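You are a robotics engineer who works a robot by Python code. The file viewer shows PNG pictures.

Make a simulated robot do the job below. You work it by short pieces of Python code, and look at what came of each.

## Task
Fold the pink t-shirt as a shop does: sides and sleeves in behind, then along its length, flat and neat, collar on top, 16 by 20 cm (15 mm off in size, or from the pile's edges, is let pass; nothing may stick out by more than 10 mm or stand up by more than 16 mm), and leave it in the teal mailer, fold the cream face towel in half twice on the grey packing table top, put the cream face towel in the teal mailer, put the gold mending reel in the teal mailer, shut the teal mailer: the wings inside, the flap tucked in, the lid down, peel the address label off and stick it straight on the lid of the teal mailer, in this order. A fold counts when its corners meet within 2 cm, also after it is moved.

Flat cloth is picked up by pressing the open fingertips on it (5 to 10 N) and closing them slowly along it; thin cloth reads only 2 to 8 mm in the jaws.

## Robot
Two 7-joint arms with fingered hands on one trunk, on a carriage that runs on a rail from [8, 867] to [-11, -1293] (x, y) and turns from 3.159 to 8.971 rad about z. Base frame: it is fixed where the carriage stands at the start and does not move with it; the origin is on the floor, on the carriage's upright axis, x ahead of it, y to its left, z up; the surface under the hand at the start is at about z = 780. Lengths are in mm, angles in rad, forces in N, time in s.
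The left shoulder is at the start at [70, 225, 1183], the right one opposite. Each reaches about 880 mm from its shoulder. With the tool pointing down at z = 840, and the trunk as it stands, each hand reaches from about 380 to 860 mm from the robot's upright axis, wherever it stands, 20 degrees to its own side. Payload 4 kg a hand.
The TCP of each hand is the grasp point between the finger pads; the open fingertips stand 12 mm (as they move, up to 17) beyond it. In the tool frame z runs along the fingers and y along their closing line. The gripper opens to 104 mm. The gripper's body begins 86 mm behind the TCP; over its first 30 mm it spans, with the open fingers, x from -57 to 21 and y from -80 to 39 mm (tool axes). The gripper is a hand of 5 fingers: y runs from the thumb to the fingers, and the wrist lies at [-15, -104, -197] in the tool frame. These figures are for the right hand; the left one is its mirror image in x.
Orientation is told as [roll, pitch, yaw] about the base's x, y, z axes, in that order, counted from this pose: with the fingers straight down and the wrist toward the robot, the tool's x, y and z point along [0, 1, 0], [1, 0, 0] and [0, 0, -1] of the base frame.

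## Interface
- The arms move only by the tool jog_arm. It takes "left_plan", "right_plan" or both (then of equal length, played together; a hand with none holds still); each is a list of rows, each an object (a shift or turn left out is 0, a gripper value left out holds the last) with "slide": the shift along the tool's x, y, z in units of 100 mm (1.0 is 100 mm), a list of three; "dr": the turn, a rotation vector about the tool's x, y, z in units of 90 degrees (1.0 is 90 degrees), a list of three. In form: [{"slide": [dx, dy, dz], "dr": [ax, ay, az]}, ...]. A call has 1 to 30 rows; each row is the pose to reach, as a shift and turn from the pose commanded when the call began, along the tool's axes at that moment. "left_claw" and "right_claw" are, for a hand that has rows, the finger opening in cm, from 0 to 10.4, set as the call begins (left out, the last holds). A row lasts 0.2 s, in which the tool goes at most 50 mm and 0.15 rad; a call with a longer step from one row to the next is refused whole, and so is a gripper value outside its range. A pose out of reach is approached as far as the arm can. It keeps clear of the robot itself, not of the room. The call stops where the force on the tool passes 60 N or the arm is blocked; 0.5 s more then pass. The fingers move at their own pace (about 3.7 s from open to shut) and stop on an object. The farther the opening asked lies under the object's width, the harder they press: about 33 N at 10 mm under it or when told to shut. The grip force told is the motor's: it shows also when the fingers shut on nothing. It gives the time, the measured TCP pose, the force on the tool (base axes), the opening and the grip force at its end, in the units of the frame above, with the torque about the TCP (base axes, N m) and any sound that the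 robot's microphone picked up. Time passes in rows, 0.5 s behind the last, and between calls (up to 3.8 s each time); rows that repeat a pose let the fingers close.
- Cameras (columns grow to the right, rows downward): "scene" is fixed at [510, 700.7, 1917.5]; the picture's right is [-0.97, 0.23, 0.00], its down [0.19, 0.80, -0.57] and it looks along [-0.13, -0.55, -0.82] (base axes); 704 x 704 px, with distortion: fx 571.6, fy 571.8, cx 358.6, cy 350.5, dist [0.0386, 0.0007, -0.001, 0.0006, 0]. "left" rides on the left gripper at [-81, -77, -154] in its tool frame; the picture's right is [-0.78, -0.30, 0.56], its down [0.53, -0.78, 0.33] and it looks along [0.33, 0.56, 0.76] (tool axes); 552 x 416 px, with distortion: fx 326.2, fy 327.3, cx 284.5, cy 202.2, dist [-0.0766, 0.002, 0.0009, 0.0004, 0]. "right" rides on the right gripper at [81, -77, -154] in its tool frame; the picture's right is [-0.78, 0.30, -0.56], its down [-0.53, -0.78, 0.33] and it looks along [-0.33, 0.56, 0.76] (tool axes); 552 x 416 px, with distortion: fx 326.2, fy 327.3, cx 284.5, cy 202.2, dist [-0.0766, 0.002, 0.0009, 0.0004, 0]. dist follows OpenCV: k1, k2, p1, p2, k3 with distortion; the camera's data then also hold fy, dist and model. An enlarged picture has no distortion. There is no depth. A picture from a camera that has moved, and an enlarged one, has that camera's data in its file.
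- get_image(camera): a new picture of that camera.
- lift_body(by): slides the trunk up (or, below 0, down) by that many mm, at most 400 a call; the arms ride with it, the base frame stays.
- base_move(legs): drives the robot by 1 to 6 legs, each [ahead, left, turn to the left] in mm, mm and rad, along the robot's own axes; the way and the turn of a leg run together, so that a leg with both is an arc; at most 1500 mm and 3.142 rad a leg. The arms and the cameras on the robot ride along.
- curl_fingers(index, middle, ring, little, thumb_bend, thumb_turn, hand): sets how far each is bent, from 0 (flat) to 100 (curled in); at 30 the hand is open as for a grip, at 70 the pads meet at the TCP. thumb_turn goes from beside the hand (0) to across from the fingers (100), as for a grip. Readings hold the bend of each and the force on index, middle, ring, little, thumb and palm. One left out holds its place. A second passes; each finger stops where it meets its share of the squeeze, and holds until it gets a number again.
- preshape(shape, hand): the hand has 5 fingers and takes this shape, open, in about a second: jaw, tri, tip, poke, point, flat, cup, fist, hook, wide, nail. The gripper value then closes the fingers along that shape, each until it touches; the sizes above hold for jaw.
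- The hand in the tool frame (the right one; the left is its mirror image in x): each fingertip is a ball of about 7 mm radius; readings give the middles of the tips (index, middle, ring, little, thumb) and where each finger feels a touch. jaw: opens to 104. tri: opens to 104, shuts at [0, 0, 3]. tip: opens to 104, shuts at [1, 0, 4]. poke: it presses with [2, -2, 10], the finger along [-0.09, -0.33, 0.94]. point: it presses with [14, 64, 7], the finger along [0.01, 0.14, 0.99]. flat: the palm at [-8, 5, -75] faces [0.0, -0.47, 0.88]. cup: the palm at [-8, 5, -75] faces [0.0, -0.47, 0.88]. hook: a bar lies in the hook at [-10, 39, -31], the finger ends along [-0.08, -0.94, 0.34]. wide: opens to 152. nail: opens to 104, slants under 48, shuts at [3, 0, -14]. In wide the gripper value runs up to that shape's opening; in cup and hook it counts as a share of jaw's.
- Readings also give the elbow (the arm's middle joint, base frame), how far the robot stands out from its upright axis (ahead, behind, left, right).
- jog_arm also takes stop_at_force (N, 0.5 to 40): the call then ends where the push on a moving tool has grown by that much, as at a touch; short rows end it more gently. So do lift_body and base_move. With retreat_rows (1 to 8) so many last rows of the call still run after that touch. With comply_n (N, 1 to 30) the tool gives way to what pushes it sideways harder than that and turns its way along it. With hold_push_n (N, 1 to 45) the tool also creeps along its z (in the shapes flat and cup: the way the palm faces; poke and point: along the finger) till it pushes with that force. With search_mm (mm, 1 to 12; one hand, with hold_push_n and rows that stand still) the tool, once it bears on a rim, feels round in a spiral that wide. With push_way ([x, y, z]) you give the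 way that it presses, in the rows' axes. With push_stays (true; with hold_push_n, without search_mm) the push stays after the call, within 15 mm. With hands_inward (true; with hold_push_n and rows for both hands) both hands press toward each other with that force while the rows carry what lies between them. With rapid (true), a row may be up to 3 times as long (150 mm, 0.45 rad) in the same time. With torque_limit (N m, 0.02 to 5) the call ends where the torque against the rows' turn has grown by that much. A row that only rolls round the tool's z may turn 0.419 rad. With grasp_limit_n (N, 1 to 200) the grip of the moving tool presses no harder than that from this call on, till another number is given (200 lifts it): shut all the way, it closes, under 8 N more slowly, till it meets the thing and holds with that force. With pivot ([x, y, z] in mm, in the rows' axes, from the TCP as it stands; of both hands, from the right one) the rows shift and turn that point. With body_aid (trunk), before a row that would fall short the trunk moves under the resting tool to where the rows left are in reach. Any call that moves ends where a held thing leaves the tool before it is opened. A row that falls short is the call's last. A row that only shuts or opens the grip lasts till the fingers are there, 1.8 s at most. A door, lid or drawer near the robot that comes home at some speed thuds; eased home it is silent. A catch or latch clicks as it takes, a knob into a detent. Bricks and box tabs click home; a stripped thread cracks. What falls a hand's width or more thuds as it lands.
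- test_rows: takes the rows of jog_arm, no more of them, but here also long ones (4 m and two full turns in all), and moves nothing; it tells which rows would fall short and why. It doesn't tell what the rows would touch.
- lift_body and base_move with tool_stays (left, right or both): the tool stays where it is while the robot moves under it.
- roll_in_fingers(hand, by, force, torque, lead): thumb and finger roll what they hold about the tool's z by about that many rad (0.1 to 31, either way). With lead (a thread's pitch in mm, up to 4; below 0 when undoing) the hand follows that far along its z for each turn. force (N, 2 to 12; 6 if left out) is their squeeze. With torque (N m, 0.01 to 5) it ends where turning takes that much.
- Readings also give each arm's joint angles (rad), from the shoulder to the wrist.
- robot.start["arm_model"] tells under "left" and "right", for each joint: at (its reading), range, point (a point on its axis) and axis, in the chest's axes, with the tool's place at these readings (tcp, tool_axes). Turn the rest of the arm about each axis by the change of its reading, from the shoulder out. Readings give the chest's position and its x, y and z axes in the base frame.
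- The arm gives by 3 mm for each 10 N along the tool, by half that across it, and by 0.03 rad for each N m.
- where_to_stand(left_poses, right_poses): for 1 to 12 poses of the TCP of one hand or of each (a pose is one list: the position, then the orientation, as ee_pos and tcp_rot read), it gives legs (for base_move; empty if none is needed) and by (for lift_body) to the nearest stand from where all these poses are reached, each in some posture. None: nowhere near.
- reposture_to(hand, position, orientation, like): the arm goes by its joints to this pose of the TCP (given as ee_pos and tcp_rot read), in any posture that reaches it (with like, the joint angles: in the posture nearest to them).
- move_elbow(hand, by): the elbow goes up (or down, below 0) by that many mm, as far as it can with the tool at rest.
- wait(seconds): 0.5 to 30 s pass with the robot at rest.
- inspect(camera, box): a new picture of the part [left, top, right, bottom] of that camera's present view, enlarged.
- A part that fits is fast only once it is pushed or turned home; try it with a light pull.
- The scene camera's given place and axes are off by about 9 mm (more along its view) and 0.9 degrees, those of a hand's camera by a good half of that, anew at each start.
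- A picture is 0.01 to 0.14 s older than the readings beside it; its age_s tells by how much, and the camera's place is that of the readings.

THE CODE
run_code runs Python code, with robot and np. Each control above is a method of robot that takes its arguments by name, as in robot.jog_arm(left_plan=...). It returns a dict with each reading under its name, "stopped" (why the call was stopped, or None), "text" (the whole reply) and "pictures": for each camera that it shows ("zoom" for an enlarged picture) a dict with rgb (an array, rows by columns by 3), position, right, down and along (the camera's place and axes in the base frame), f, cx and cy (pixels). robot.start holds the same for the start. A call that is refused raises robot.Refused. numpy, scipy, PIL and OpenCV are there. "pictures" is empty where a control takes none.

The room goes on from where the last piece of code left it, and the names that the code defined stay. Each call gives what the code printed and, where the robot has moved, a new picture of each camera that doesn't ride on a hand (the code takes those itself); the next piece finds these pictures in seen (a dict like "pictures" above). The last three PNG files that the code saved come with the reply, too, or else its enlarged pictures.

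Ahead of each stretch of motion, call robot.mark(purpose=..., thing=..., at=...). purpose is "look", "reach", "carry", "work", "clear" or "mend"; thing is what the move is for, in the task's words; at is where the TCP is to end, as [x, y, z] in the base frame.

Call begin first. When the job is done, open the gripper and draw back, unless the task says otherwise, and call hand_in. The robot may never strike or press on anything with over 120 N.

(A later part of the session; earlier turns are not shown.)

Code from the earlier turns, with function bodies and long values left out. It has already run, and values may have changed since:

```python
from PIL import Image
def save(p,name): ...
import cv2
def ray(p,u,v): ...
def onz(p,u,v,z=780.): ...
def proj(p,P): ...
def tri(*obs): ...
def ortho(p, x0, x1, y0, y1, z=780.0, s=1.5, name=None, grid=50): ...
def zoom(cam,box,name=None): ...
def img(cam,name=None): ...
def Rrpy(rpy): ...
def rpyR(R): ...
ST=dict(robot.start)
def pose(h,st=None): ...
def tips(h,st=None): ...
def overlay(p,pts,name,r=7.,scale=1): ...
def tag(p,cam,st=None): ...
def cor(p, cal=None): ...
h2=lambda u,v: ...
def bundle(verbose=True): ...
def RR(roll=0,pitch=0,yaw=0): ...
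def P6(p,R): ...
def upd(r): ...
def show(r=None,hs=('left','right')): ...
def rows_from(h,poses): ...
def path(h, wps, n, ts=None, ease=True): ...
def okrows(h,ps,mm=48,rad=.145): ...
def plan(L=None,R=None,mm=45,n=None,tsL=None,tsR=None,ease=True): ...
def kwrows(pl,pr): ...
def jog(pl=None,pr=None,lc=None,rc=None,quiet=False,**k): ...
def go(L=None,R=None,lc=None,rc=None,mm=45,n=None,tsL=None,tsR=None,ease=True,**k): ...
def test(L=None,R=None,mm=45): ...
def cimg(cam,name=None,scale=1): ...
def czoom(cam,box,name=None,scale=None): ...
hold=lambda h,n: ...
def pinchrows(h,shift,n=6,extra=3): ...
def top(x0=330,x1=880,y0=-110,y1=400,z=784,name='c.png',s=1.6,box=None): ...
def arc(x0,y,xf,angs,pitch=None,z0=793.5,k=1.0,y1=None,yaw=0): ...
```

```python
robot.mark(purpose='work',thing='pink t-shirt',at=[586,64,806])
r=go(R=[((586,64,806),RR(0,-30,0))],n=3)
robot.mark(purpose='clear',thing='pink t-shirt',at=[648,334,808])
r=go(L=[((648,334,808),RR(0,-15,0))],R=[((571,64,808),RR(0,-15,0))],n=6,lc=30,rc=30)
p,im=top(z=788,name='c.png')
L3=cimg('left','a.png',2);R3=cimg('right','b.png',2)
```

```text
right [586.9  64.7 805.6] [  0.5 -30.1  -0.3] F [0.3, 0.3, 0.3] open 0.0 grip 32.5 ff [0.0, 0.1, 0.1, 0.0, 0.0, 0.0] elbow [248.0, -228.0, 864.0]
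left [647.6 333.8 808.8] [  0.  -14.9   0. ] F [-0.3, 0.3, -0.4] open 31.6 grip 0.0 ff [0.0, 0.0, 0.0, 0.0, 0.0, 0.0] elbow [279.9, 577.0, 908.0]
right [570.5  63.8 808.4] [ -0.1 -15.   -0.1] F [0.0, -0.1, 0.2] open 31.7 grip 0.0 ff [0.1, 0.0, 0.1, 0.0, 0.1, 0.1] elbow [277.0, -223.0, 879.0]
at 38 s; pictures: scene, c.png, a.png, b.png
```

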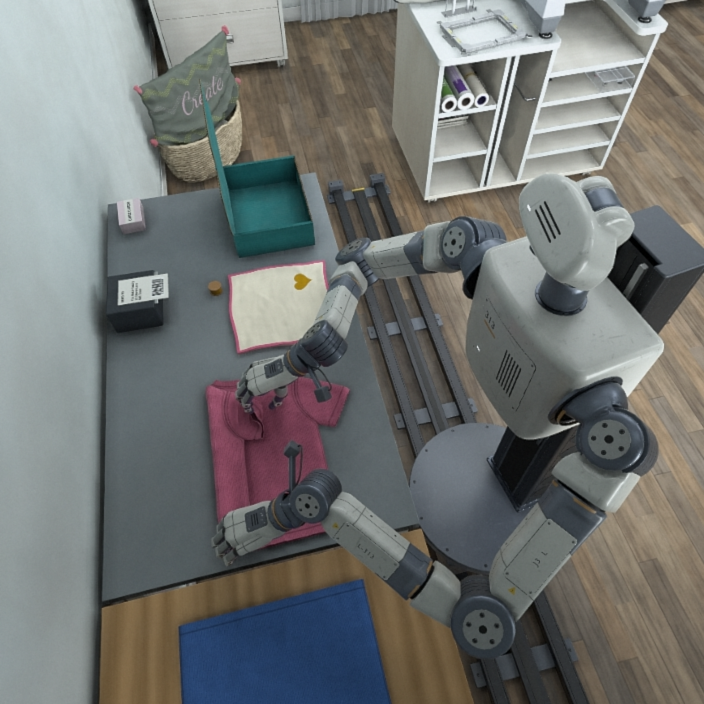

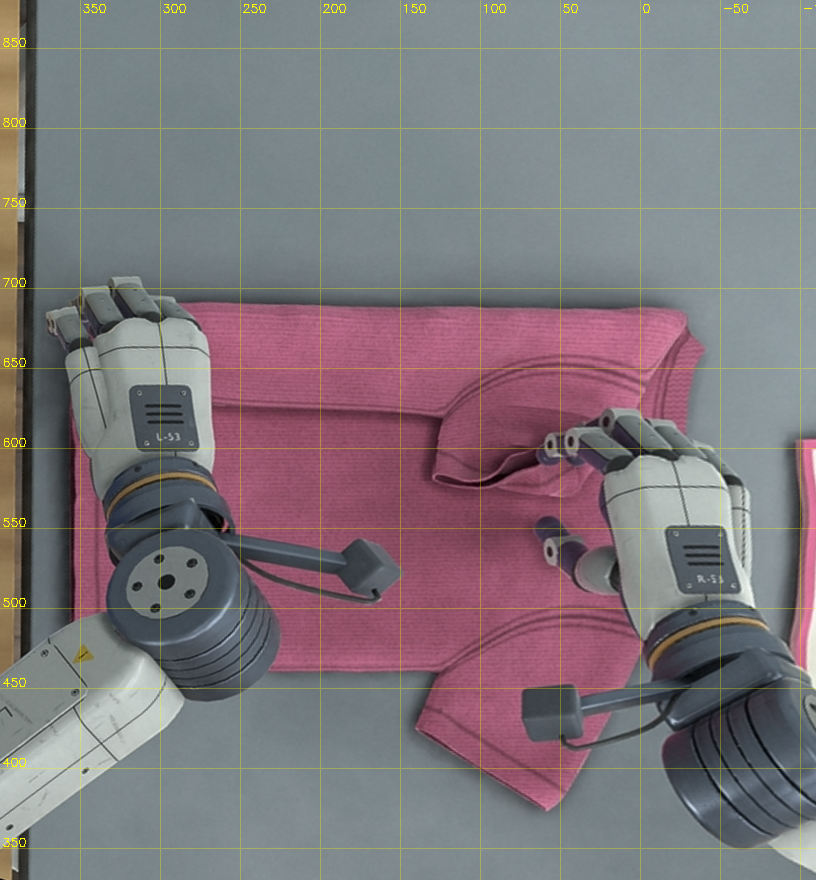

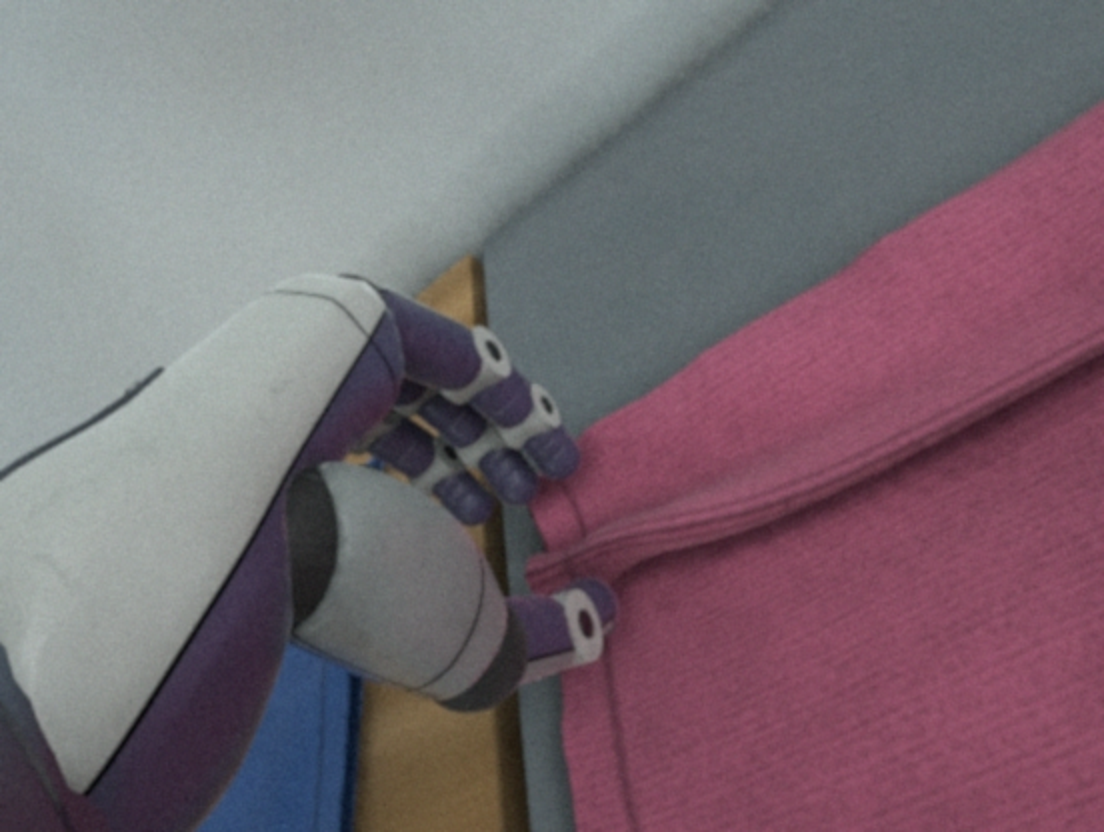

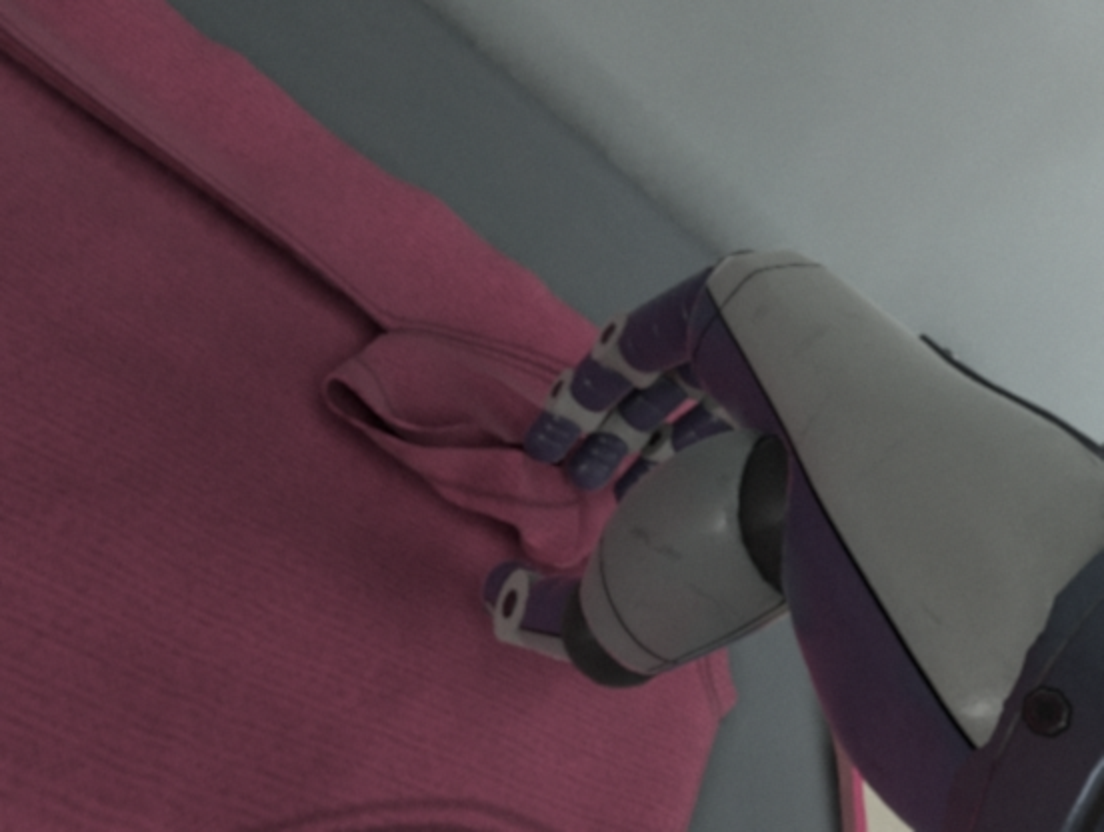

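```python
robot.mark(purpose='work',thing='pink t-shirt',at=[505,58,803])
r=go(L=[((640,333,804),RR(0,0,0)),((610,333,803),RR(0,3,0)),((588,333,803),RR(0,3,0))],R=[((580,60,803),RR(0,0,0)),((545,60,802.5),RR(0,3,0)),((508,60,802),RR(0,3,0))],n=14,tsL=[.25,.65,1],tsR=[.25,.65,1])
p,im=top(z=788,name='c.png')
L3=cimg('left','a.png',2);R3=cimg('right','b.png',2)
```

```text
left [588.5 333.  802.7] [0.  2.9 0. ] F [0.3, -0.2, 0.5] open 31.5 grip 0.0 ff [0.0, 0.1, 0.0, 0.0, 0.0, 0.0] elbow [288.0, 579.0, 921.0]
right [507.6  59.3 801.8] [-0.2  3.   0.4] F [0.2, 0.1, 0.1] open 31.4 grip 0.1 ff [0.0, 0.1, 0.0, 0.1, 0.0, 0.0] elbow [285.0, -225.0, 887.0]
at 41 s; pictures: scene, c.png, a.png, b.png
```

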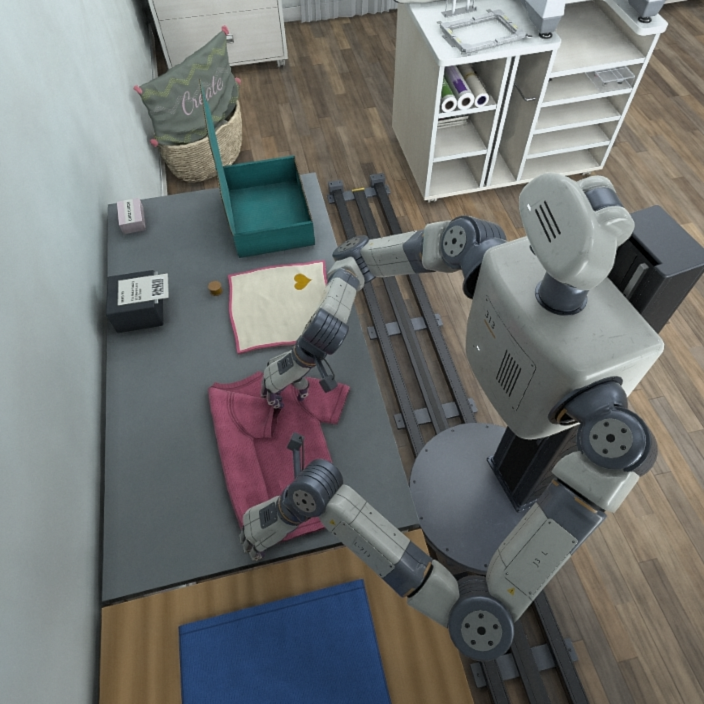

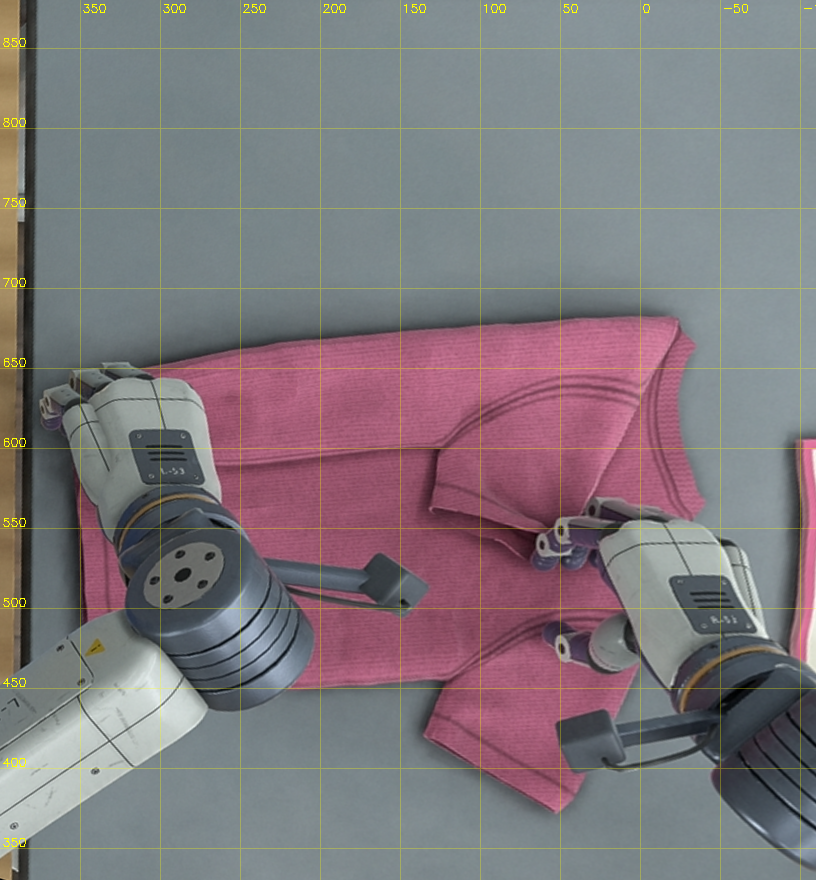

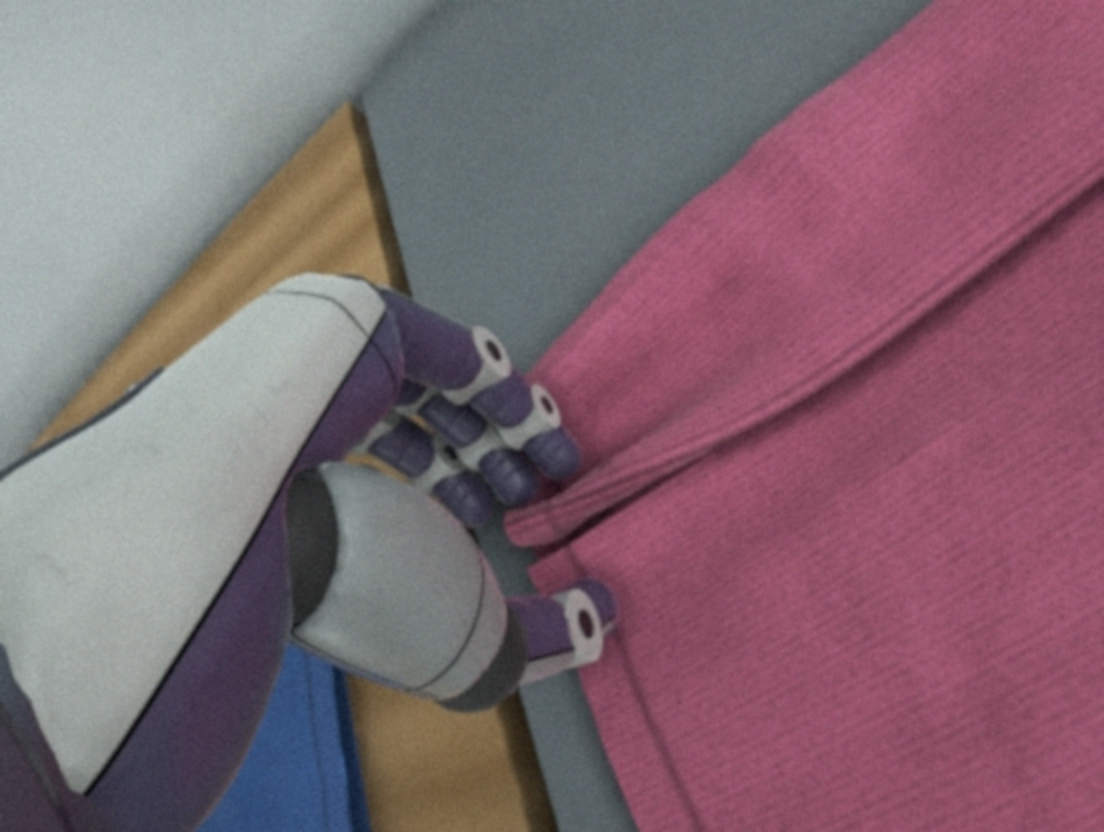

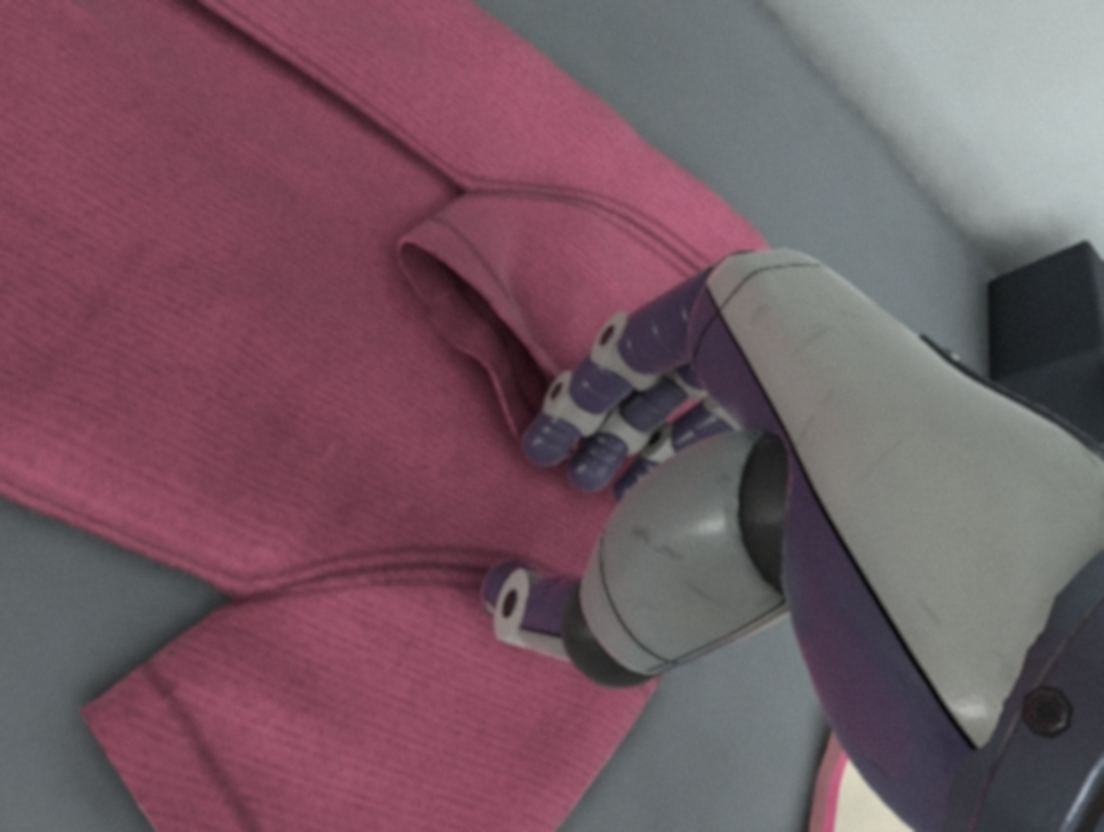

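```python
z=czoom('scene',[205,460,345,580],'c.png')
L3=cimg('left'); ortho(cor(L3),430,720,100,400,z=788,s=2.5,name='a.png')
print(tips('left'))
```

```text
[[610.8 327.  798.9]
 [609.7 344.4 797.3]
 [610.8 360.  801.7]
 [613.8 375.4 813.2]
 [565.1 333.1 801.5]]
at 41 s; pictures: c.png, a.png
```

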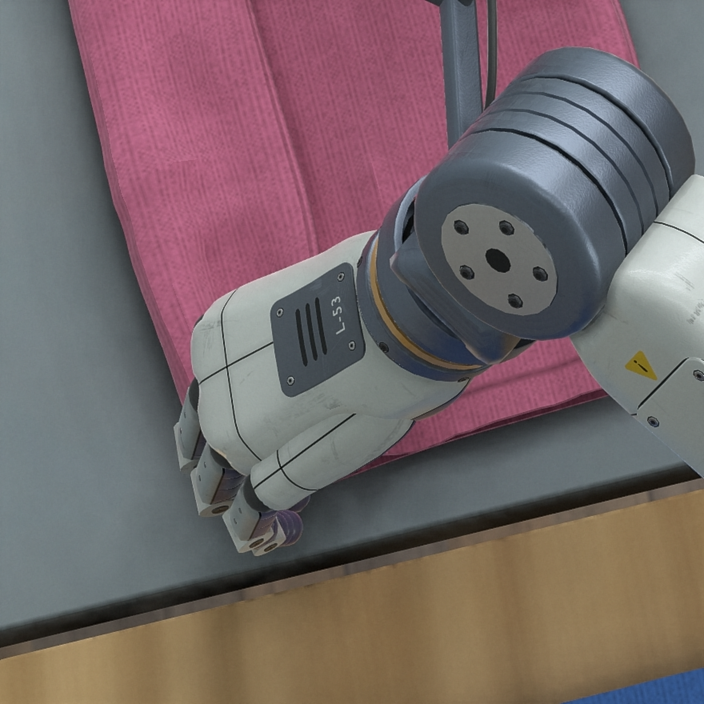

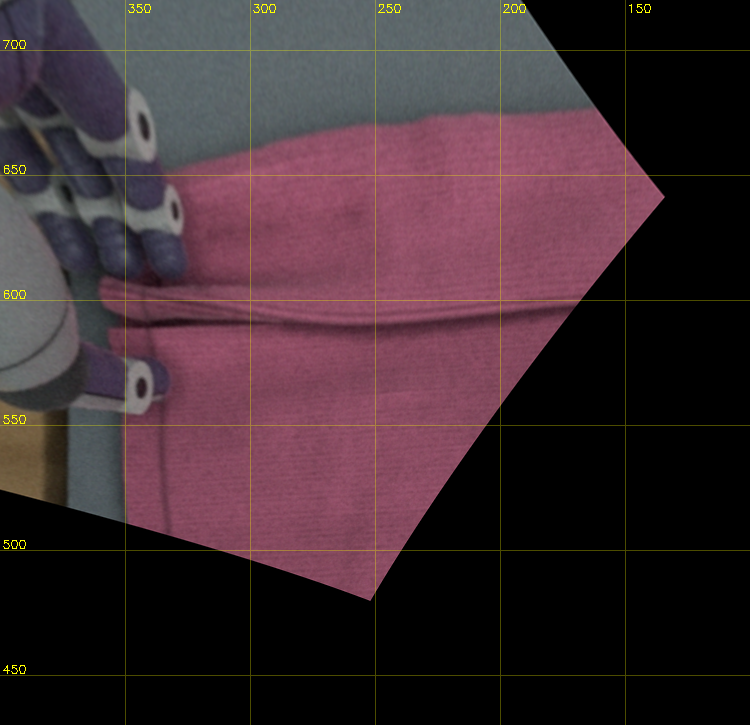

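```python
robot.mark(purpose='mend',thing='pink t-shirt',at=[631,333,801])
r=go(L=[((594,333,801),RR(0,4,0)),((631,333,801),RR(0,4,0))],R=[((505,59,825),RR(0,3,0)),((480,59,850),RR(0,0,0))],n=10,tsL=[.2,1],tsR=[.4,1])
p,im=top(z=788,name='c.png')
L3=cimg('left','a.png',2); ortho(cor(L3),430,720,100,400,z=788,s=2.5,name='b.png')
```

```text
left [630.8 332.7 800.5] [-0.3  4.  -0.1] F [-0.2, 0.0, 0.1] open 31.6 grip 0.0 ff [0.0, 0.0, 0.0, 0.1, 0.0, 0.0] elbow [307.0, 556.0, 932.0]
right [480.6  59.  850.1] [ 0.2  0.1 -0.1] F [0.1, 0.1, 0.0] open 31.4 grip 0.0 ff [0.0, 0.0, 0.1, 0.0, 0.0, 0.0] elbow [292.0, -226.0, 895.1]
at 44 s; pictures: scene, c.png, a.png, b.png
```

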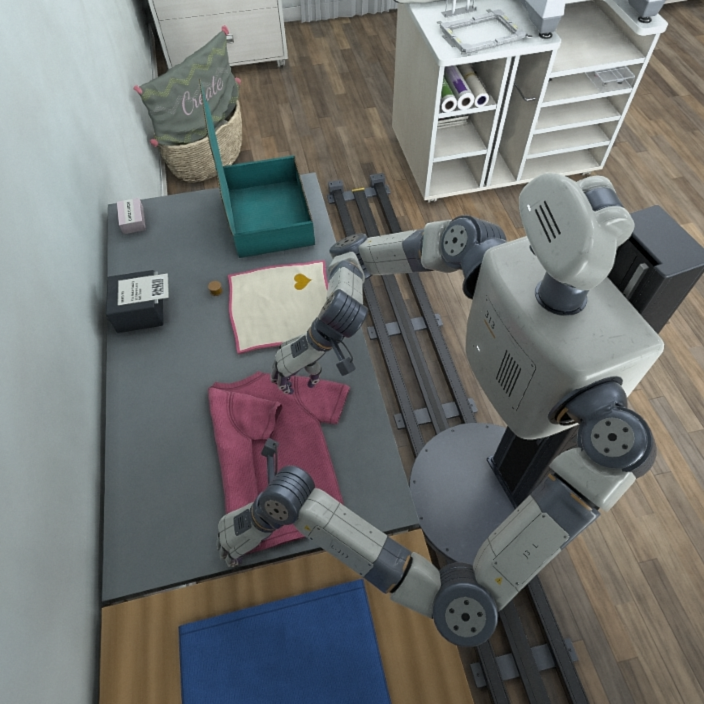

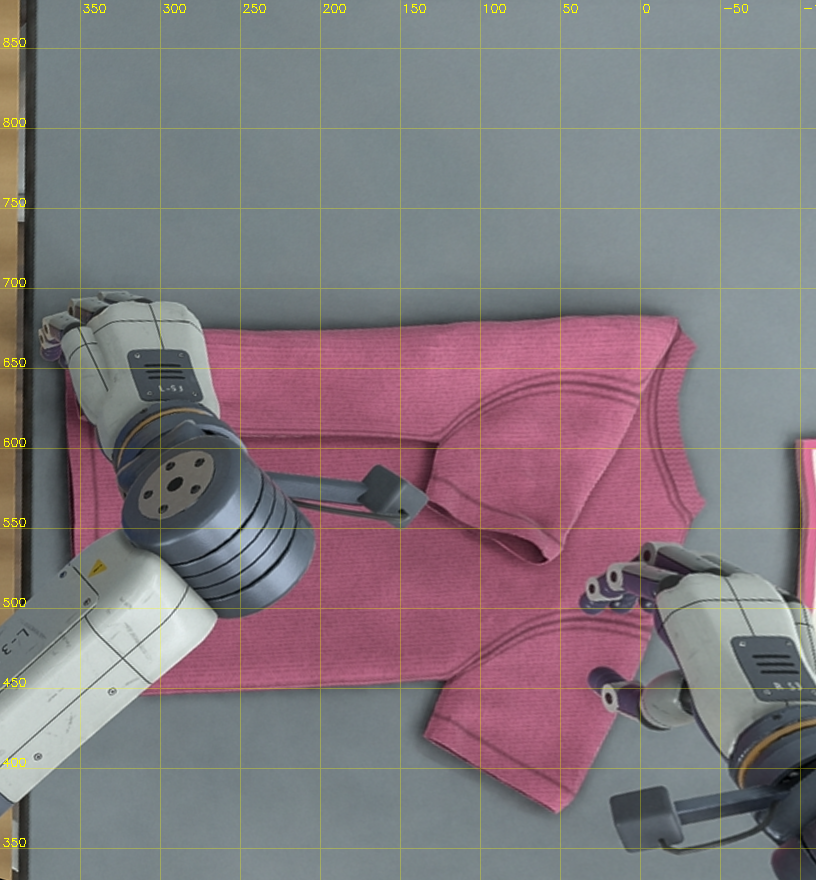

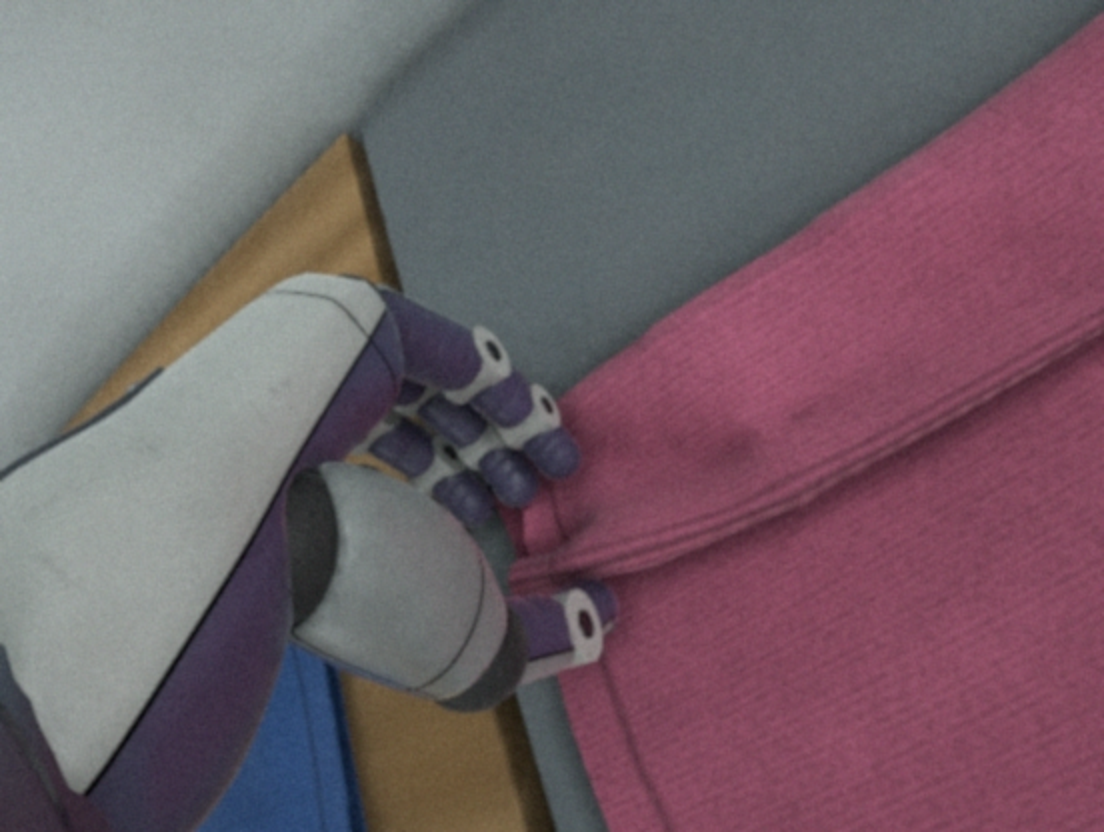

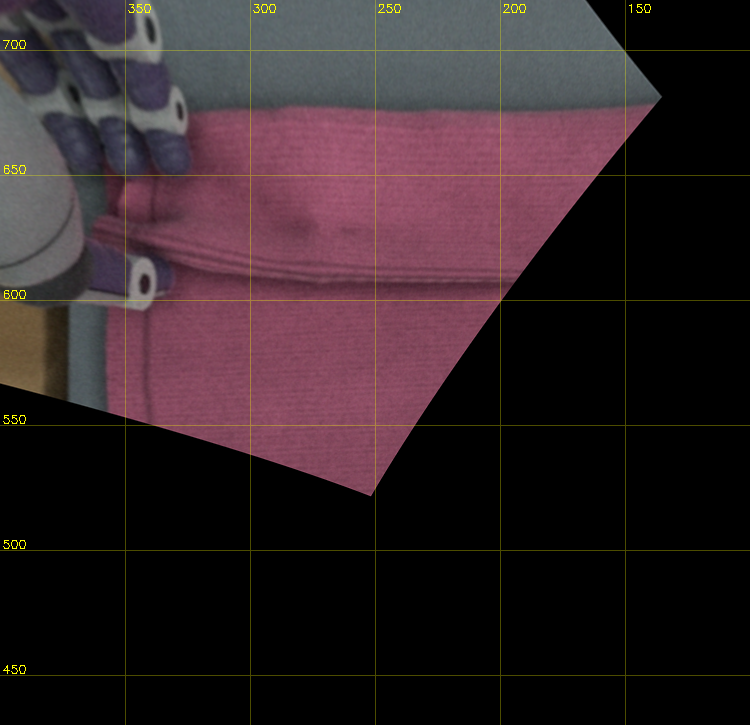

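```python
robot.mark(purpose='clear',thing='pink t-shirt',at=[631,333,950])
r=upd(robot.lift_body(by=150)); show(r)
p,im=top(z=786,name='c.png')
L3=cimg('left','a.png',2)
z=czoom('scene',[205,480,345,580],'b.png')
test(L=[((462,332,825),RR()),((462,332,793),RR())],R=[((399,59,825),RR()),((399,59,793),RR())])
```

```text
left [631.1 332.7 949.9] [-0.3  4.   0. ] F [0.1, 0.1, 0.0] open 31.6 grip 0.0 ff [0.1, 0.0, 0.1, 0.0, 0.0, 0.0] elbow [307.0, 557.0, 1083.0]
right [481.   59.4 999.4] [ 0.2  0.2 -0.1] F [0.1, -0.1, 0.0] open 31.4 grip 0.1 ff [0.0, 0.0, 0.1, 0.1, 0.0, 0.0] elbow [293.0, -226.0, 1046.0]
8 every row is in reach
left fingertips at the last pose, as now bent (base frame): [[484.0, 326.0, 791.0], [483.0, 343.0, 790.0], [483.0, 359.0, 794.0], [486.0, 375.0, 806.0], [438.0, 332.0, 791.0]]
right fingertips at the last pose, as now bent (base frame): [[420.0, 65.0, 790.0], [421.0, 48.0, 790.0], [421.0, 32.0, 794.0], [424.0, 16.0, 807.0], [376.0, 59.0, 791.0]]
at 46 s; pictures: scene, c.png, a.png, b.png
```

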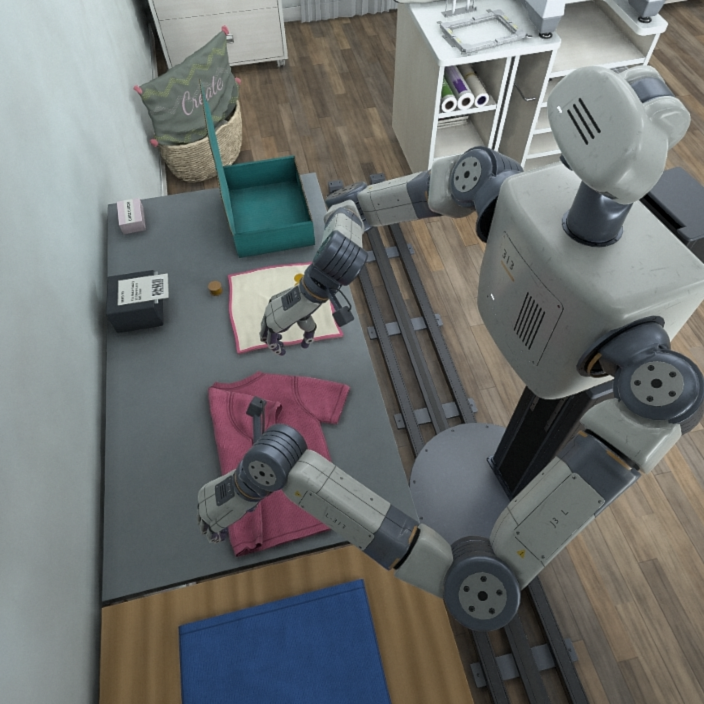

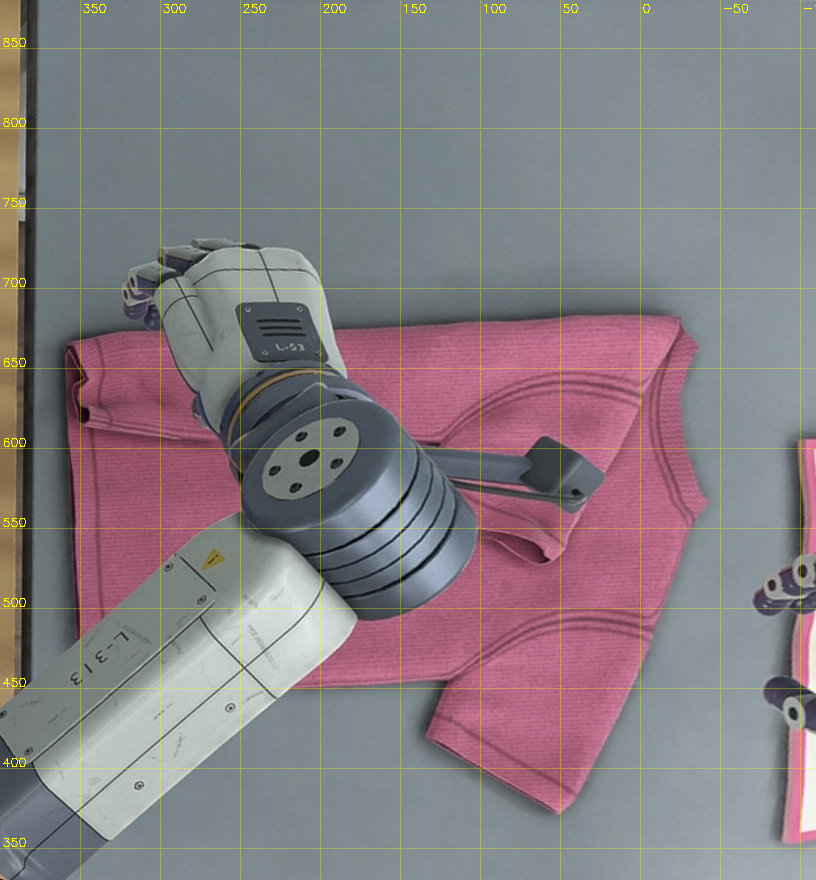

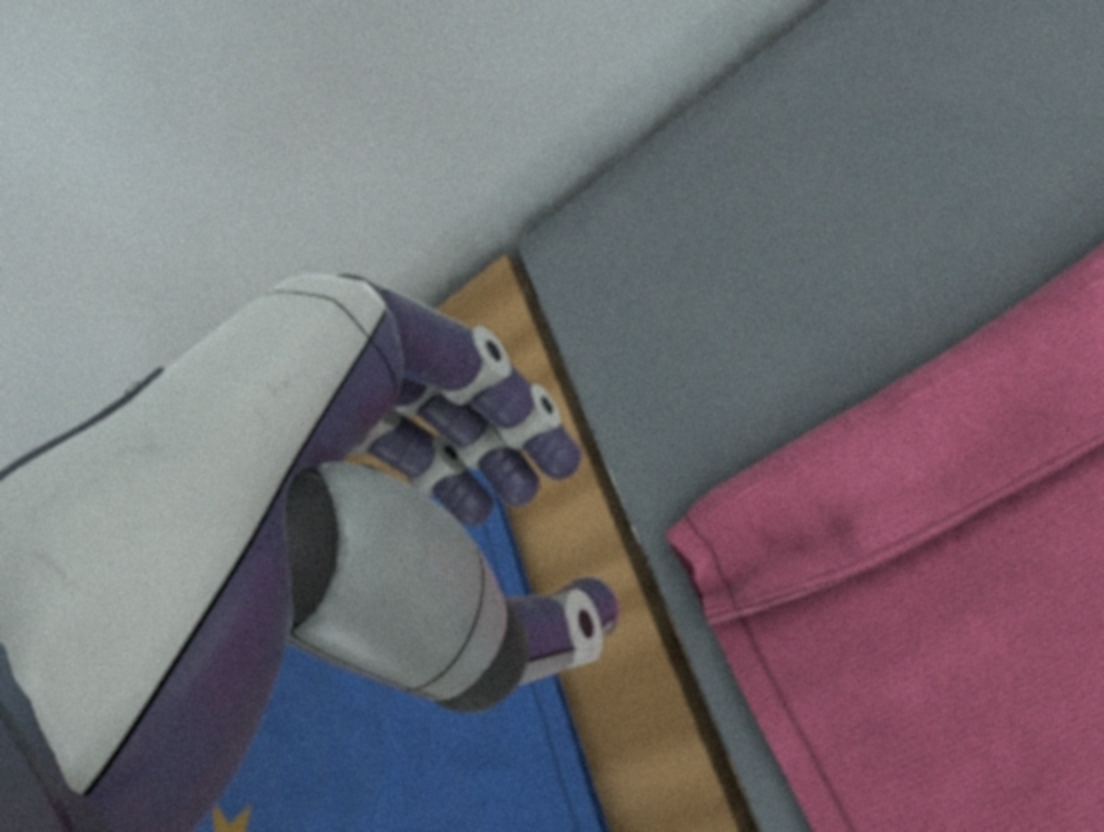

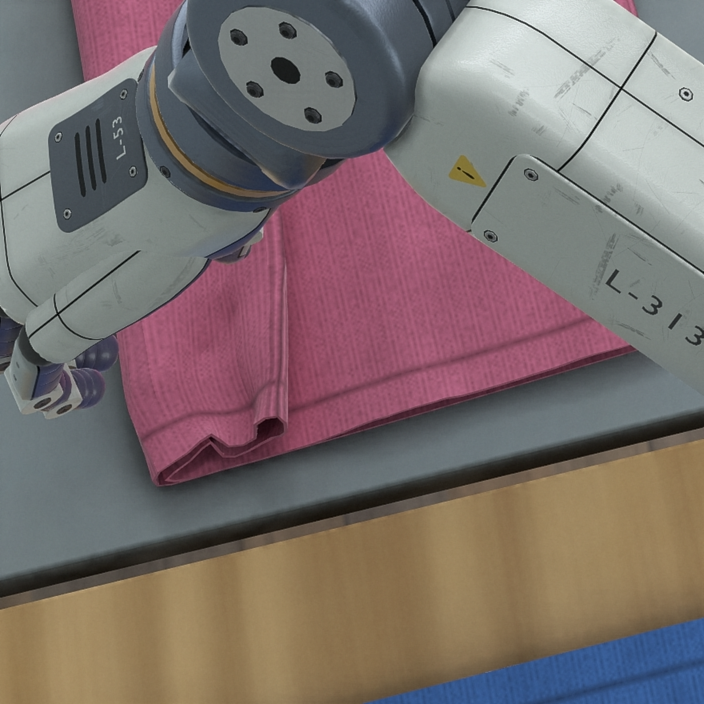

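```python
robot.mark(purpose='reach',thing='pink t-shirt',at=[465,327,825])
r=go(L=[((466,327,825),RR())],R=[((399,58,825),RR())],lc=22,rc=22)
L3=cimg('left');R3=cimg('right')
def orthotips(p,h,x0,x1,y0,y1,z=785,s=3,name='a.png'):
    ortho(cor(p),x0,x1,y0,y1,z=z,s=s,name=name,grid=25)
    im=np.array(Image.open(name))
    for hh in h:
        for t in tips(hh)[[0,1,2,4]]:
            cv2.circle(im,(int((y1-t[1])*s),int((x1-t[0])*s)),int(7*s),(0,255,0),1)
    Image.fromarray(im).save(name)
orthotips(L3,['left'],400,600,180,390,name='a.png'); orthotips(R3,['right'],340,560,-20,200,name='b.png')
print(ST['left_fingertips'],ST['right_fingertips'])
```

```text
left [464.9 326.8 825.8] [0.1 0.2 0. ] F [0.1, 0.2, 0.0] open 20.1 grip 0.0 ff [0.1, 0.0, 0.0, 0.0, 0.1, 0.0] elbow [190.0, 612.0, 1003.0]
right [398.3  57.8 824.9] [ 0.2  0.1 -0.1] F [-0.1, 0.2, 0.0] open 20.8 grip 0.0 ff [0.0, 0.0, 0.1, 0.1, 0.0, 0.1] elbow [187.0, -260.0, 1013.0]
[[-6.4, 18.3, 4.4], [10.8, 18.1, 4.1], [27.6, 17.7, 0.0], [42.8, 21.2, -12.4], [-0.1, -18.2, 3.0]] [[5.5, 18.1, 3.8], [-10.7, 18.4, 4.0], [-27.5, 18.3, -0.1], [-43.3, 20.2, -13.1], [0.1, -19.3, 3.1]]
at 48 s; pictures: scene, a.png, b.png
```

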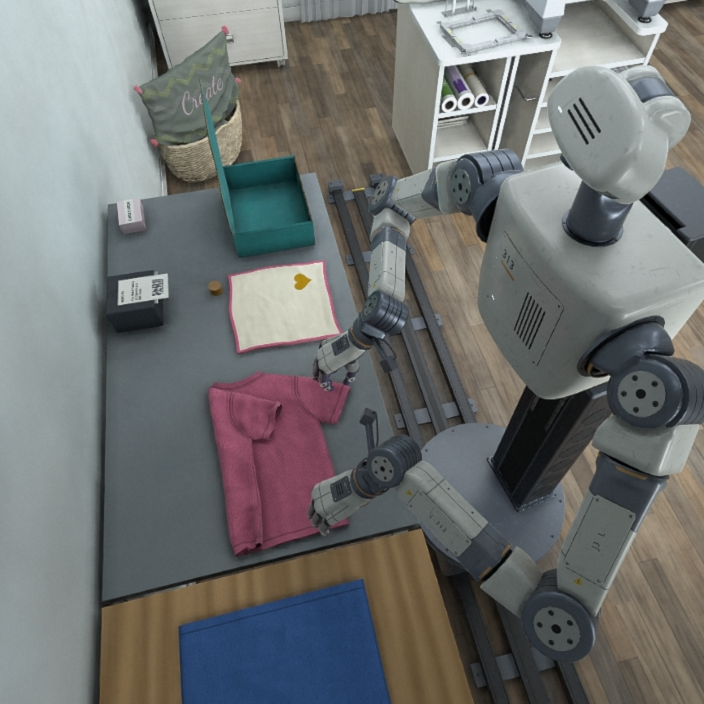

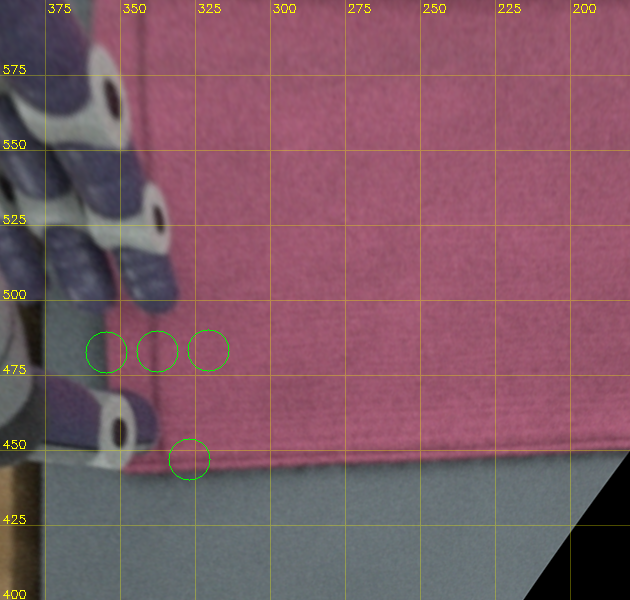

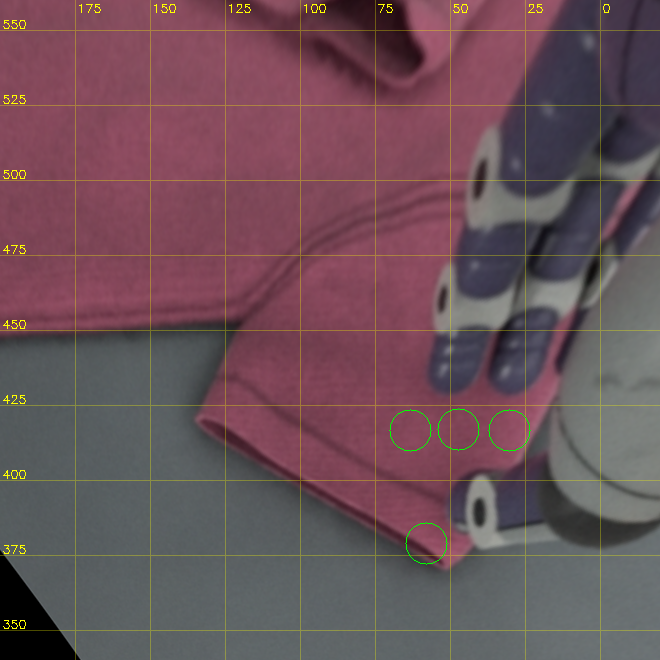

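```python
robot.mark(purpose='reach',thing='pink t-shirt',at=[463,332,793])
r=go(L=[((463,332,797),RR())],R=[((400,56,797),RR())],mm=20,quiet=True)
r=jog(hold('left',4),hold('right',4),hold_push_n=7)
robot.mark(purpose='work',thing='pink t-shirt',at=[474,332,793])
r=jog(pinchrows('left',11,4,3),pinchrows('right',11,4,3),lc=0,rc=0,hold_push_n=7)
L3=czoom('left',[180,170,380,370],'a.png');R3=czoom('right',[170,160,370,360],'b.png')
p,im=top(z=786,name='c.png')
```

```text
left [464.1 332.4 792.4] [ 0.  -0.7  0.1] F [-0.3, 0.6, 7.1] open 21.9 grip 0.0 ff [0.0, 0.0, 0.0, 0.0, 0.9, 0.1] elbow [179.0, 613.0, 998.0]
right [400.2  56.2 793.3] [-0.3 -0.4 -0.1] F [-0.3, -1.0, 8.0] open 22.6 grip 0.2 ff [0.0, 0.0, 0.0, 0.1, 0.1, 0.1] elbow [179.0, -256.0, 1007.0]
left [473.7 330.9 792.6] [ 0.  -0.4  0. ] F [-1.2, -1.2, 7.0] open 0.0 grip 32.2 ff [0.0, 0.0, 0.1, 0.0, 0.0, 0.0] elbow [186.0, 609.0, 998.1]
right [410.1  55.9 793.5] [-0.3 -0.3  0. ] F [-0.3, 0.0, 4.0] open 0.0 grip 32.9 ff [0.0, 0.0, 0.0, 0.0, 0.1, 0.0] elbow [184.0, -254.0, 1006.0]
at 52 s; pictures: scene, a.png, b.png, c.png
```

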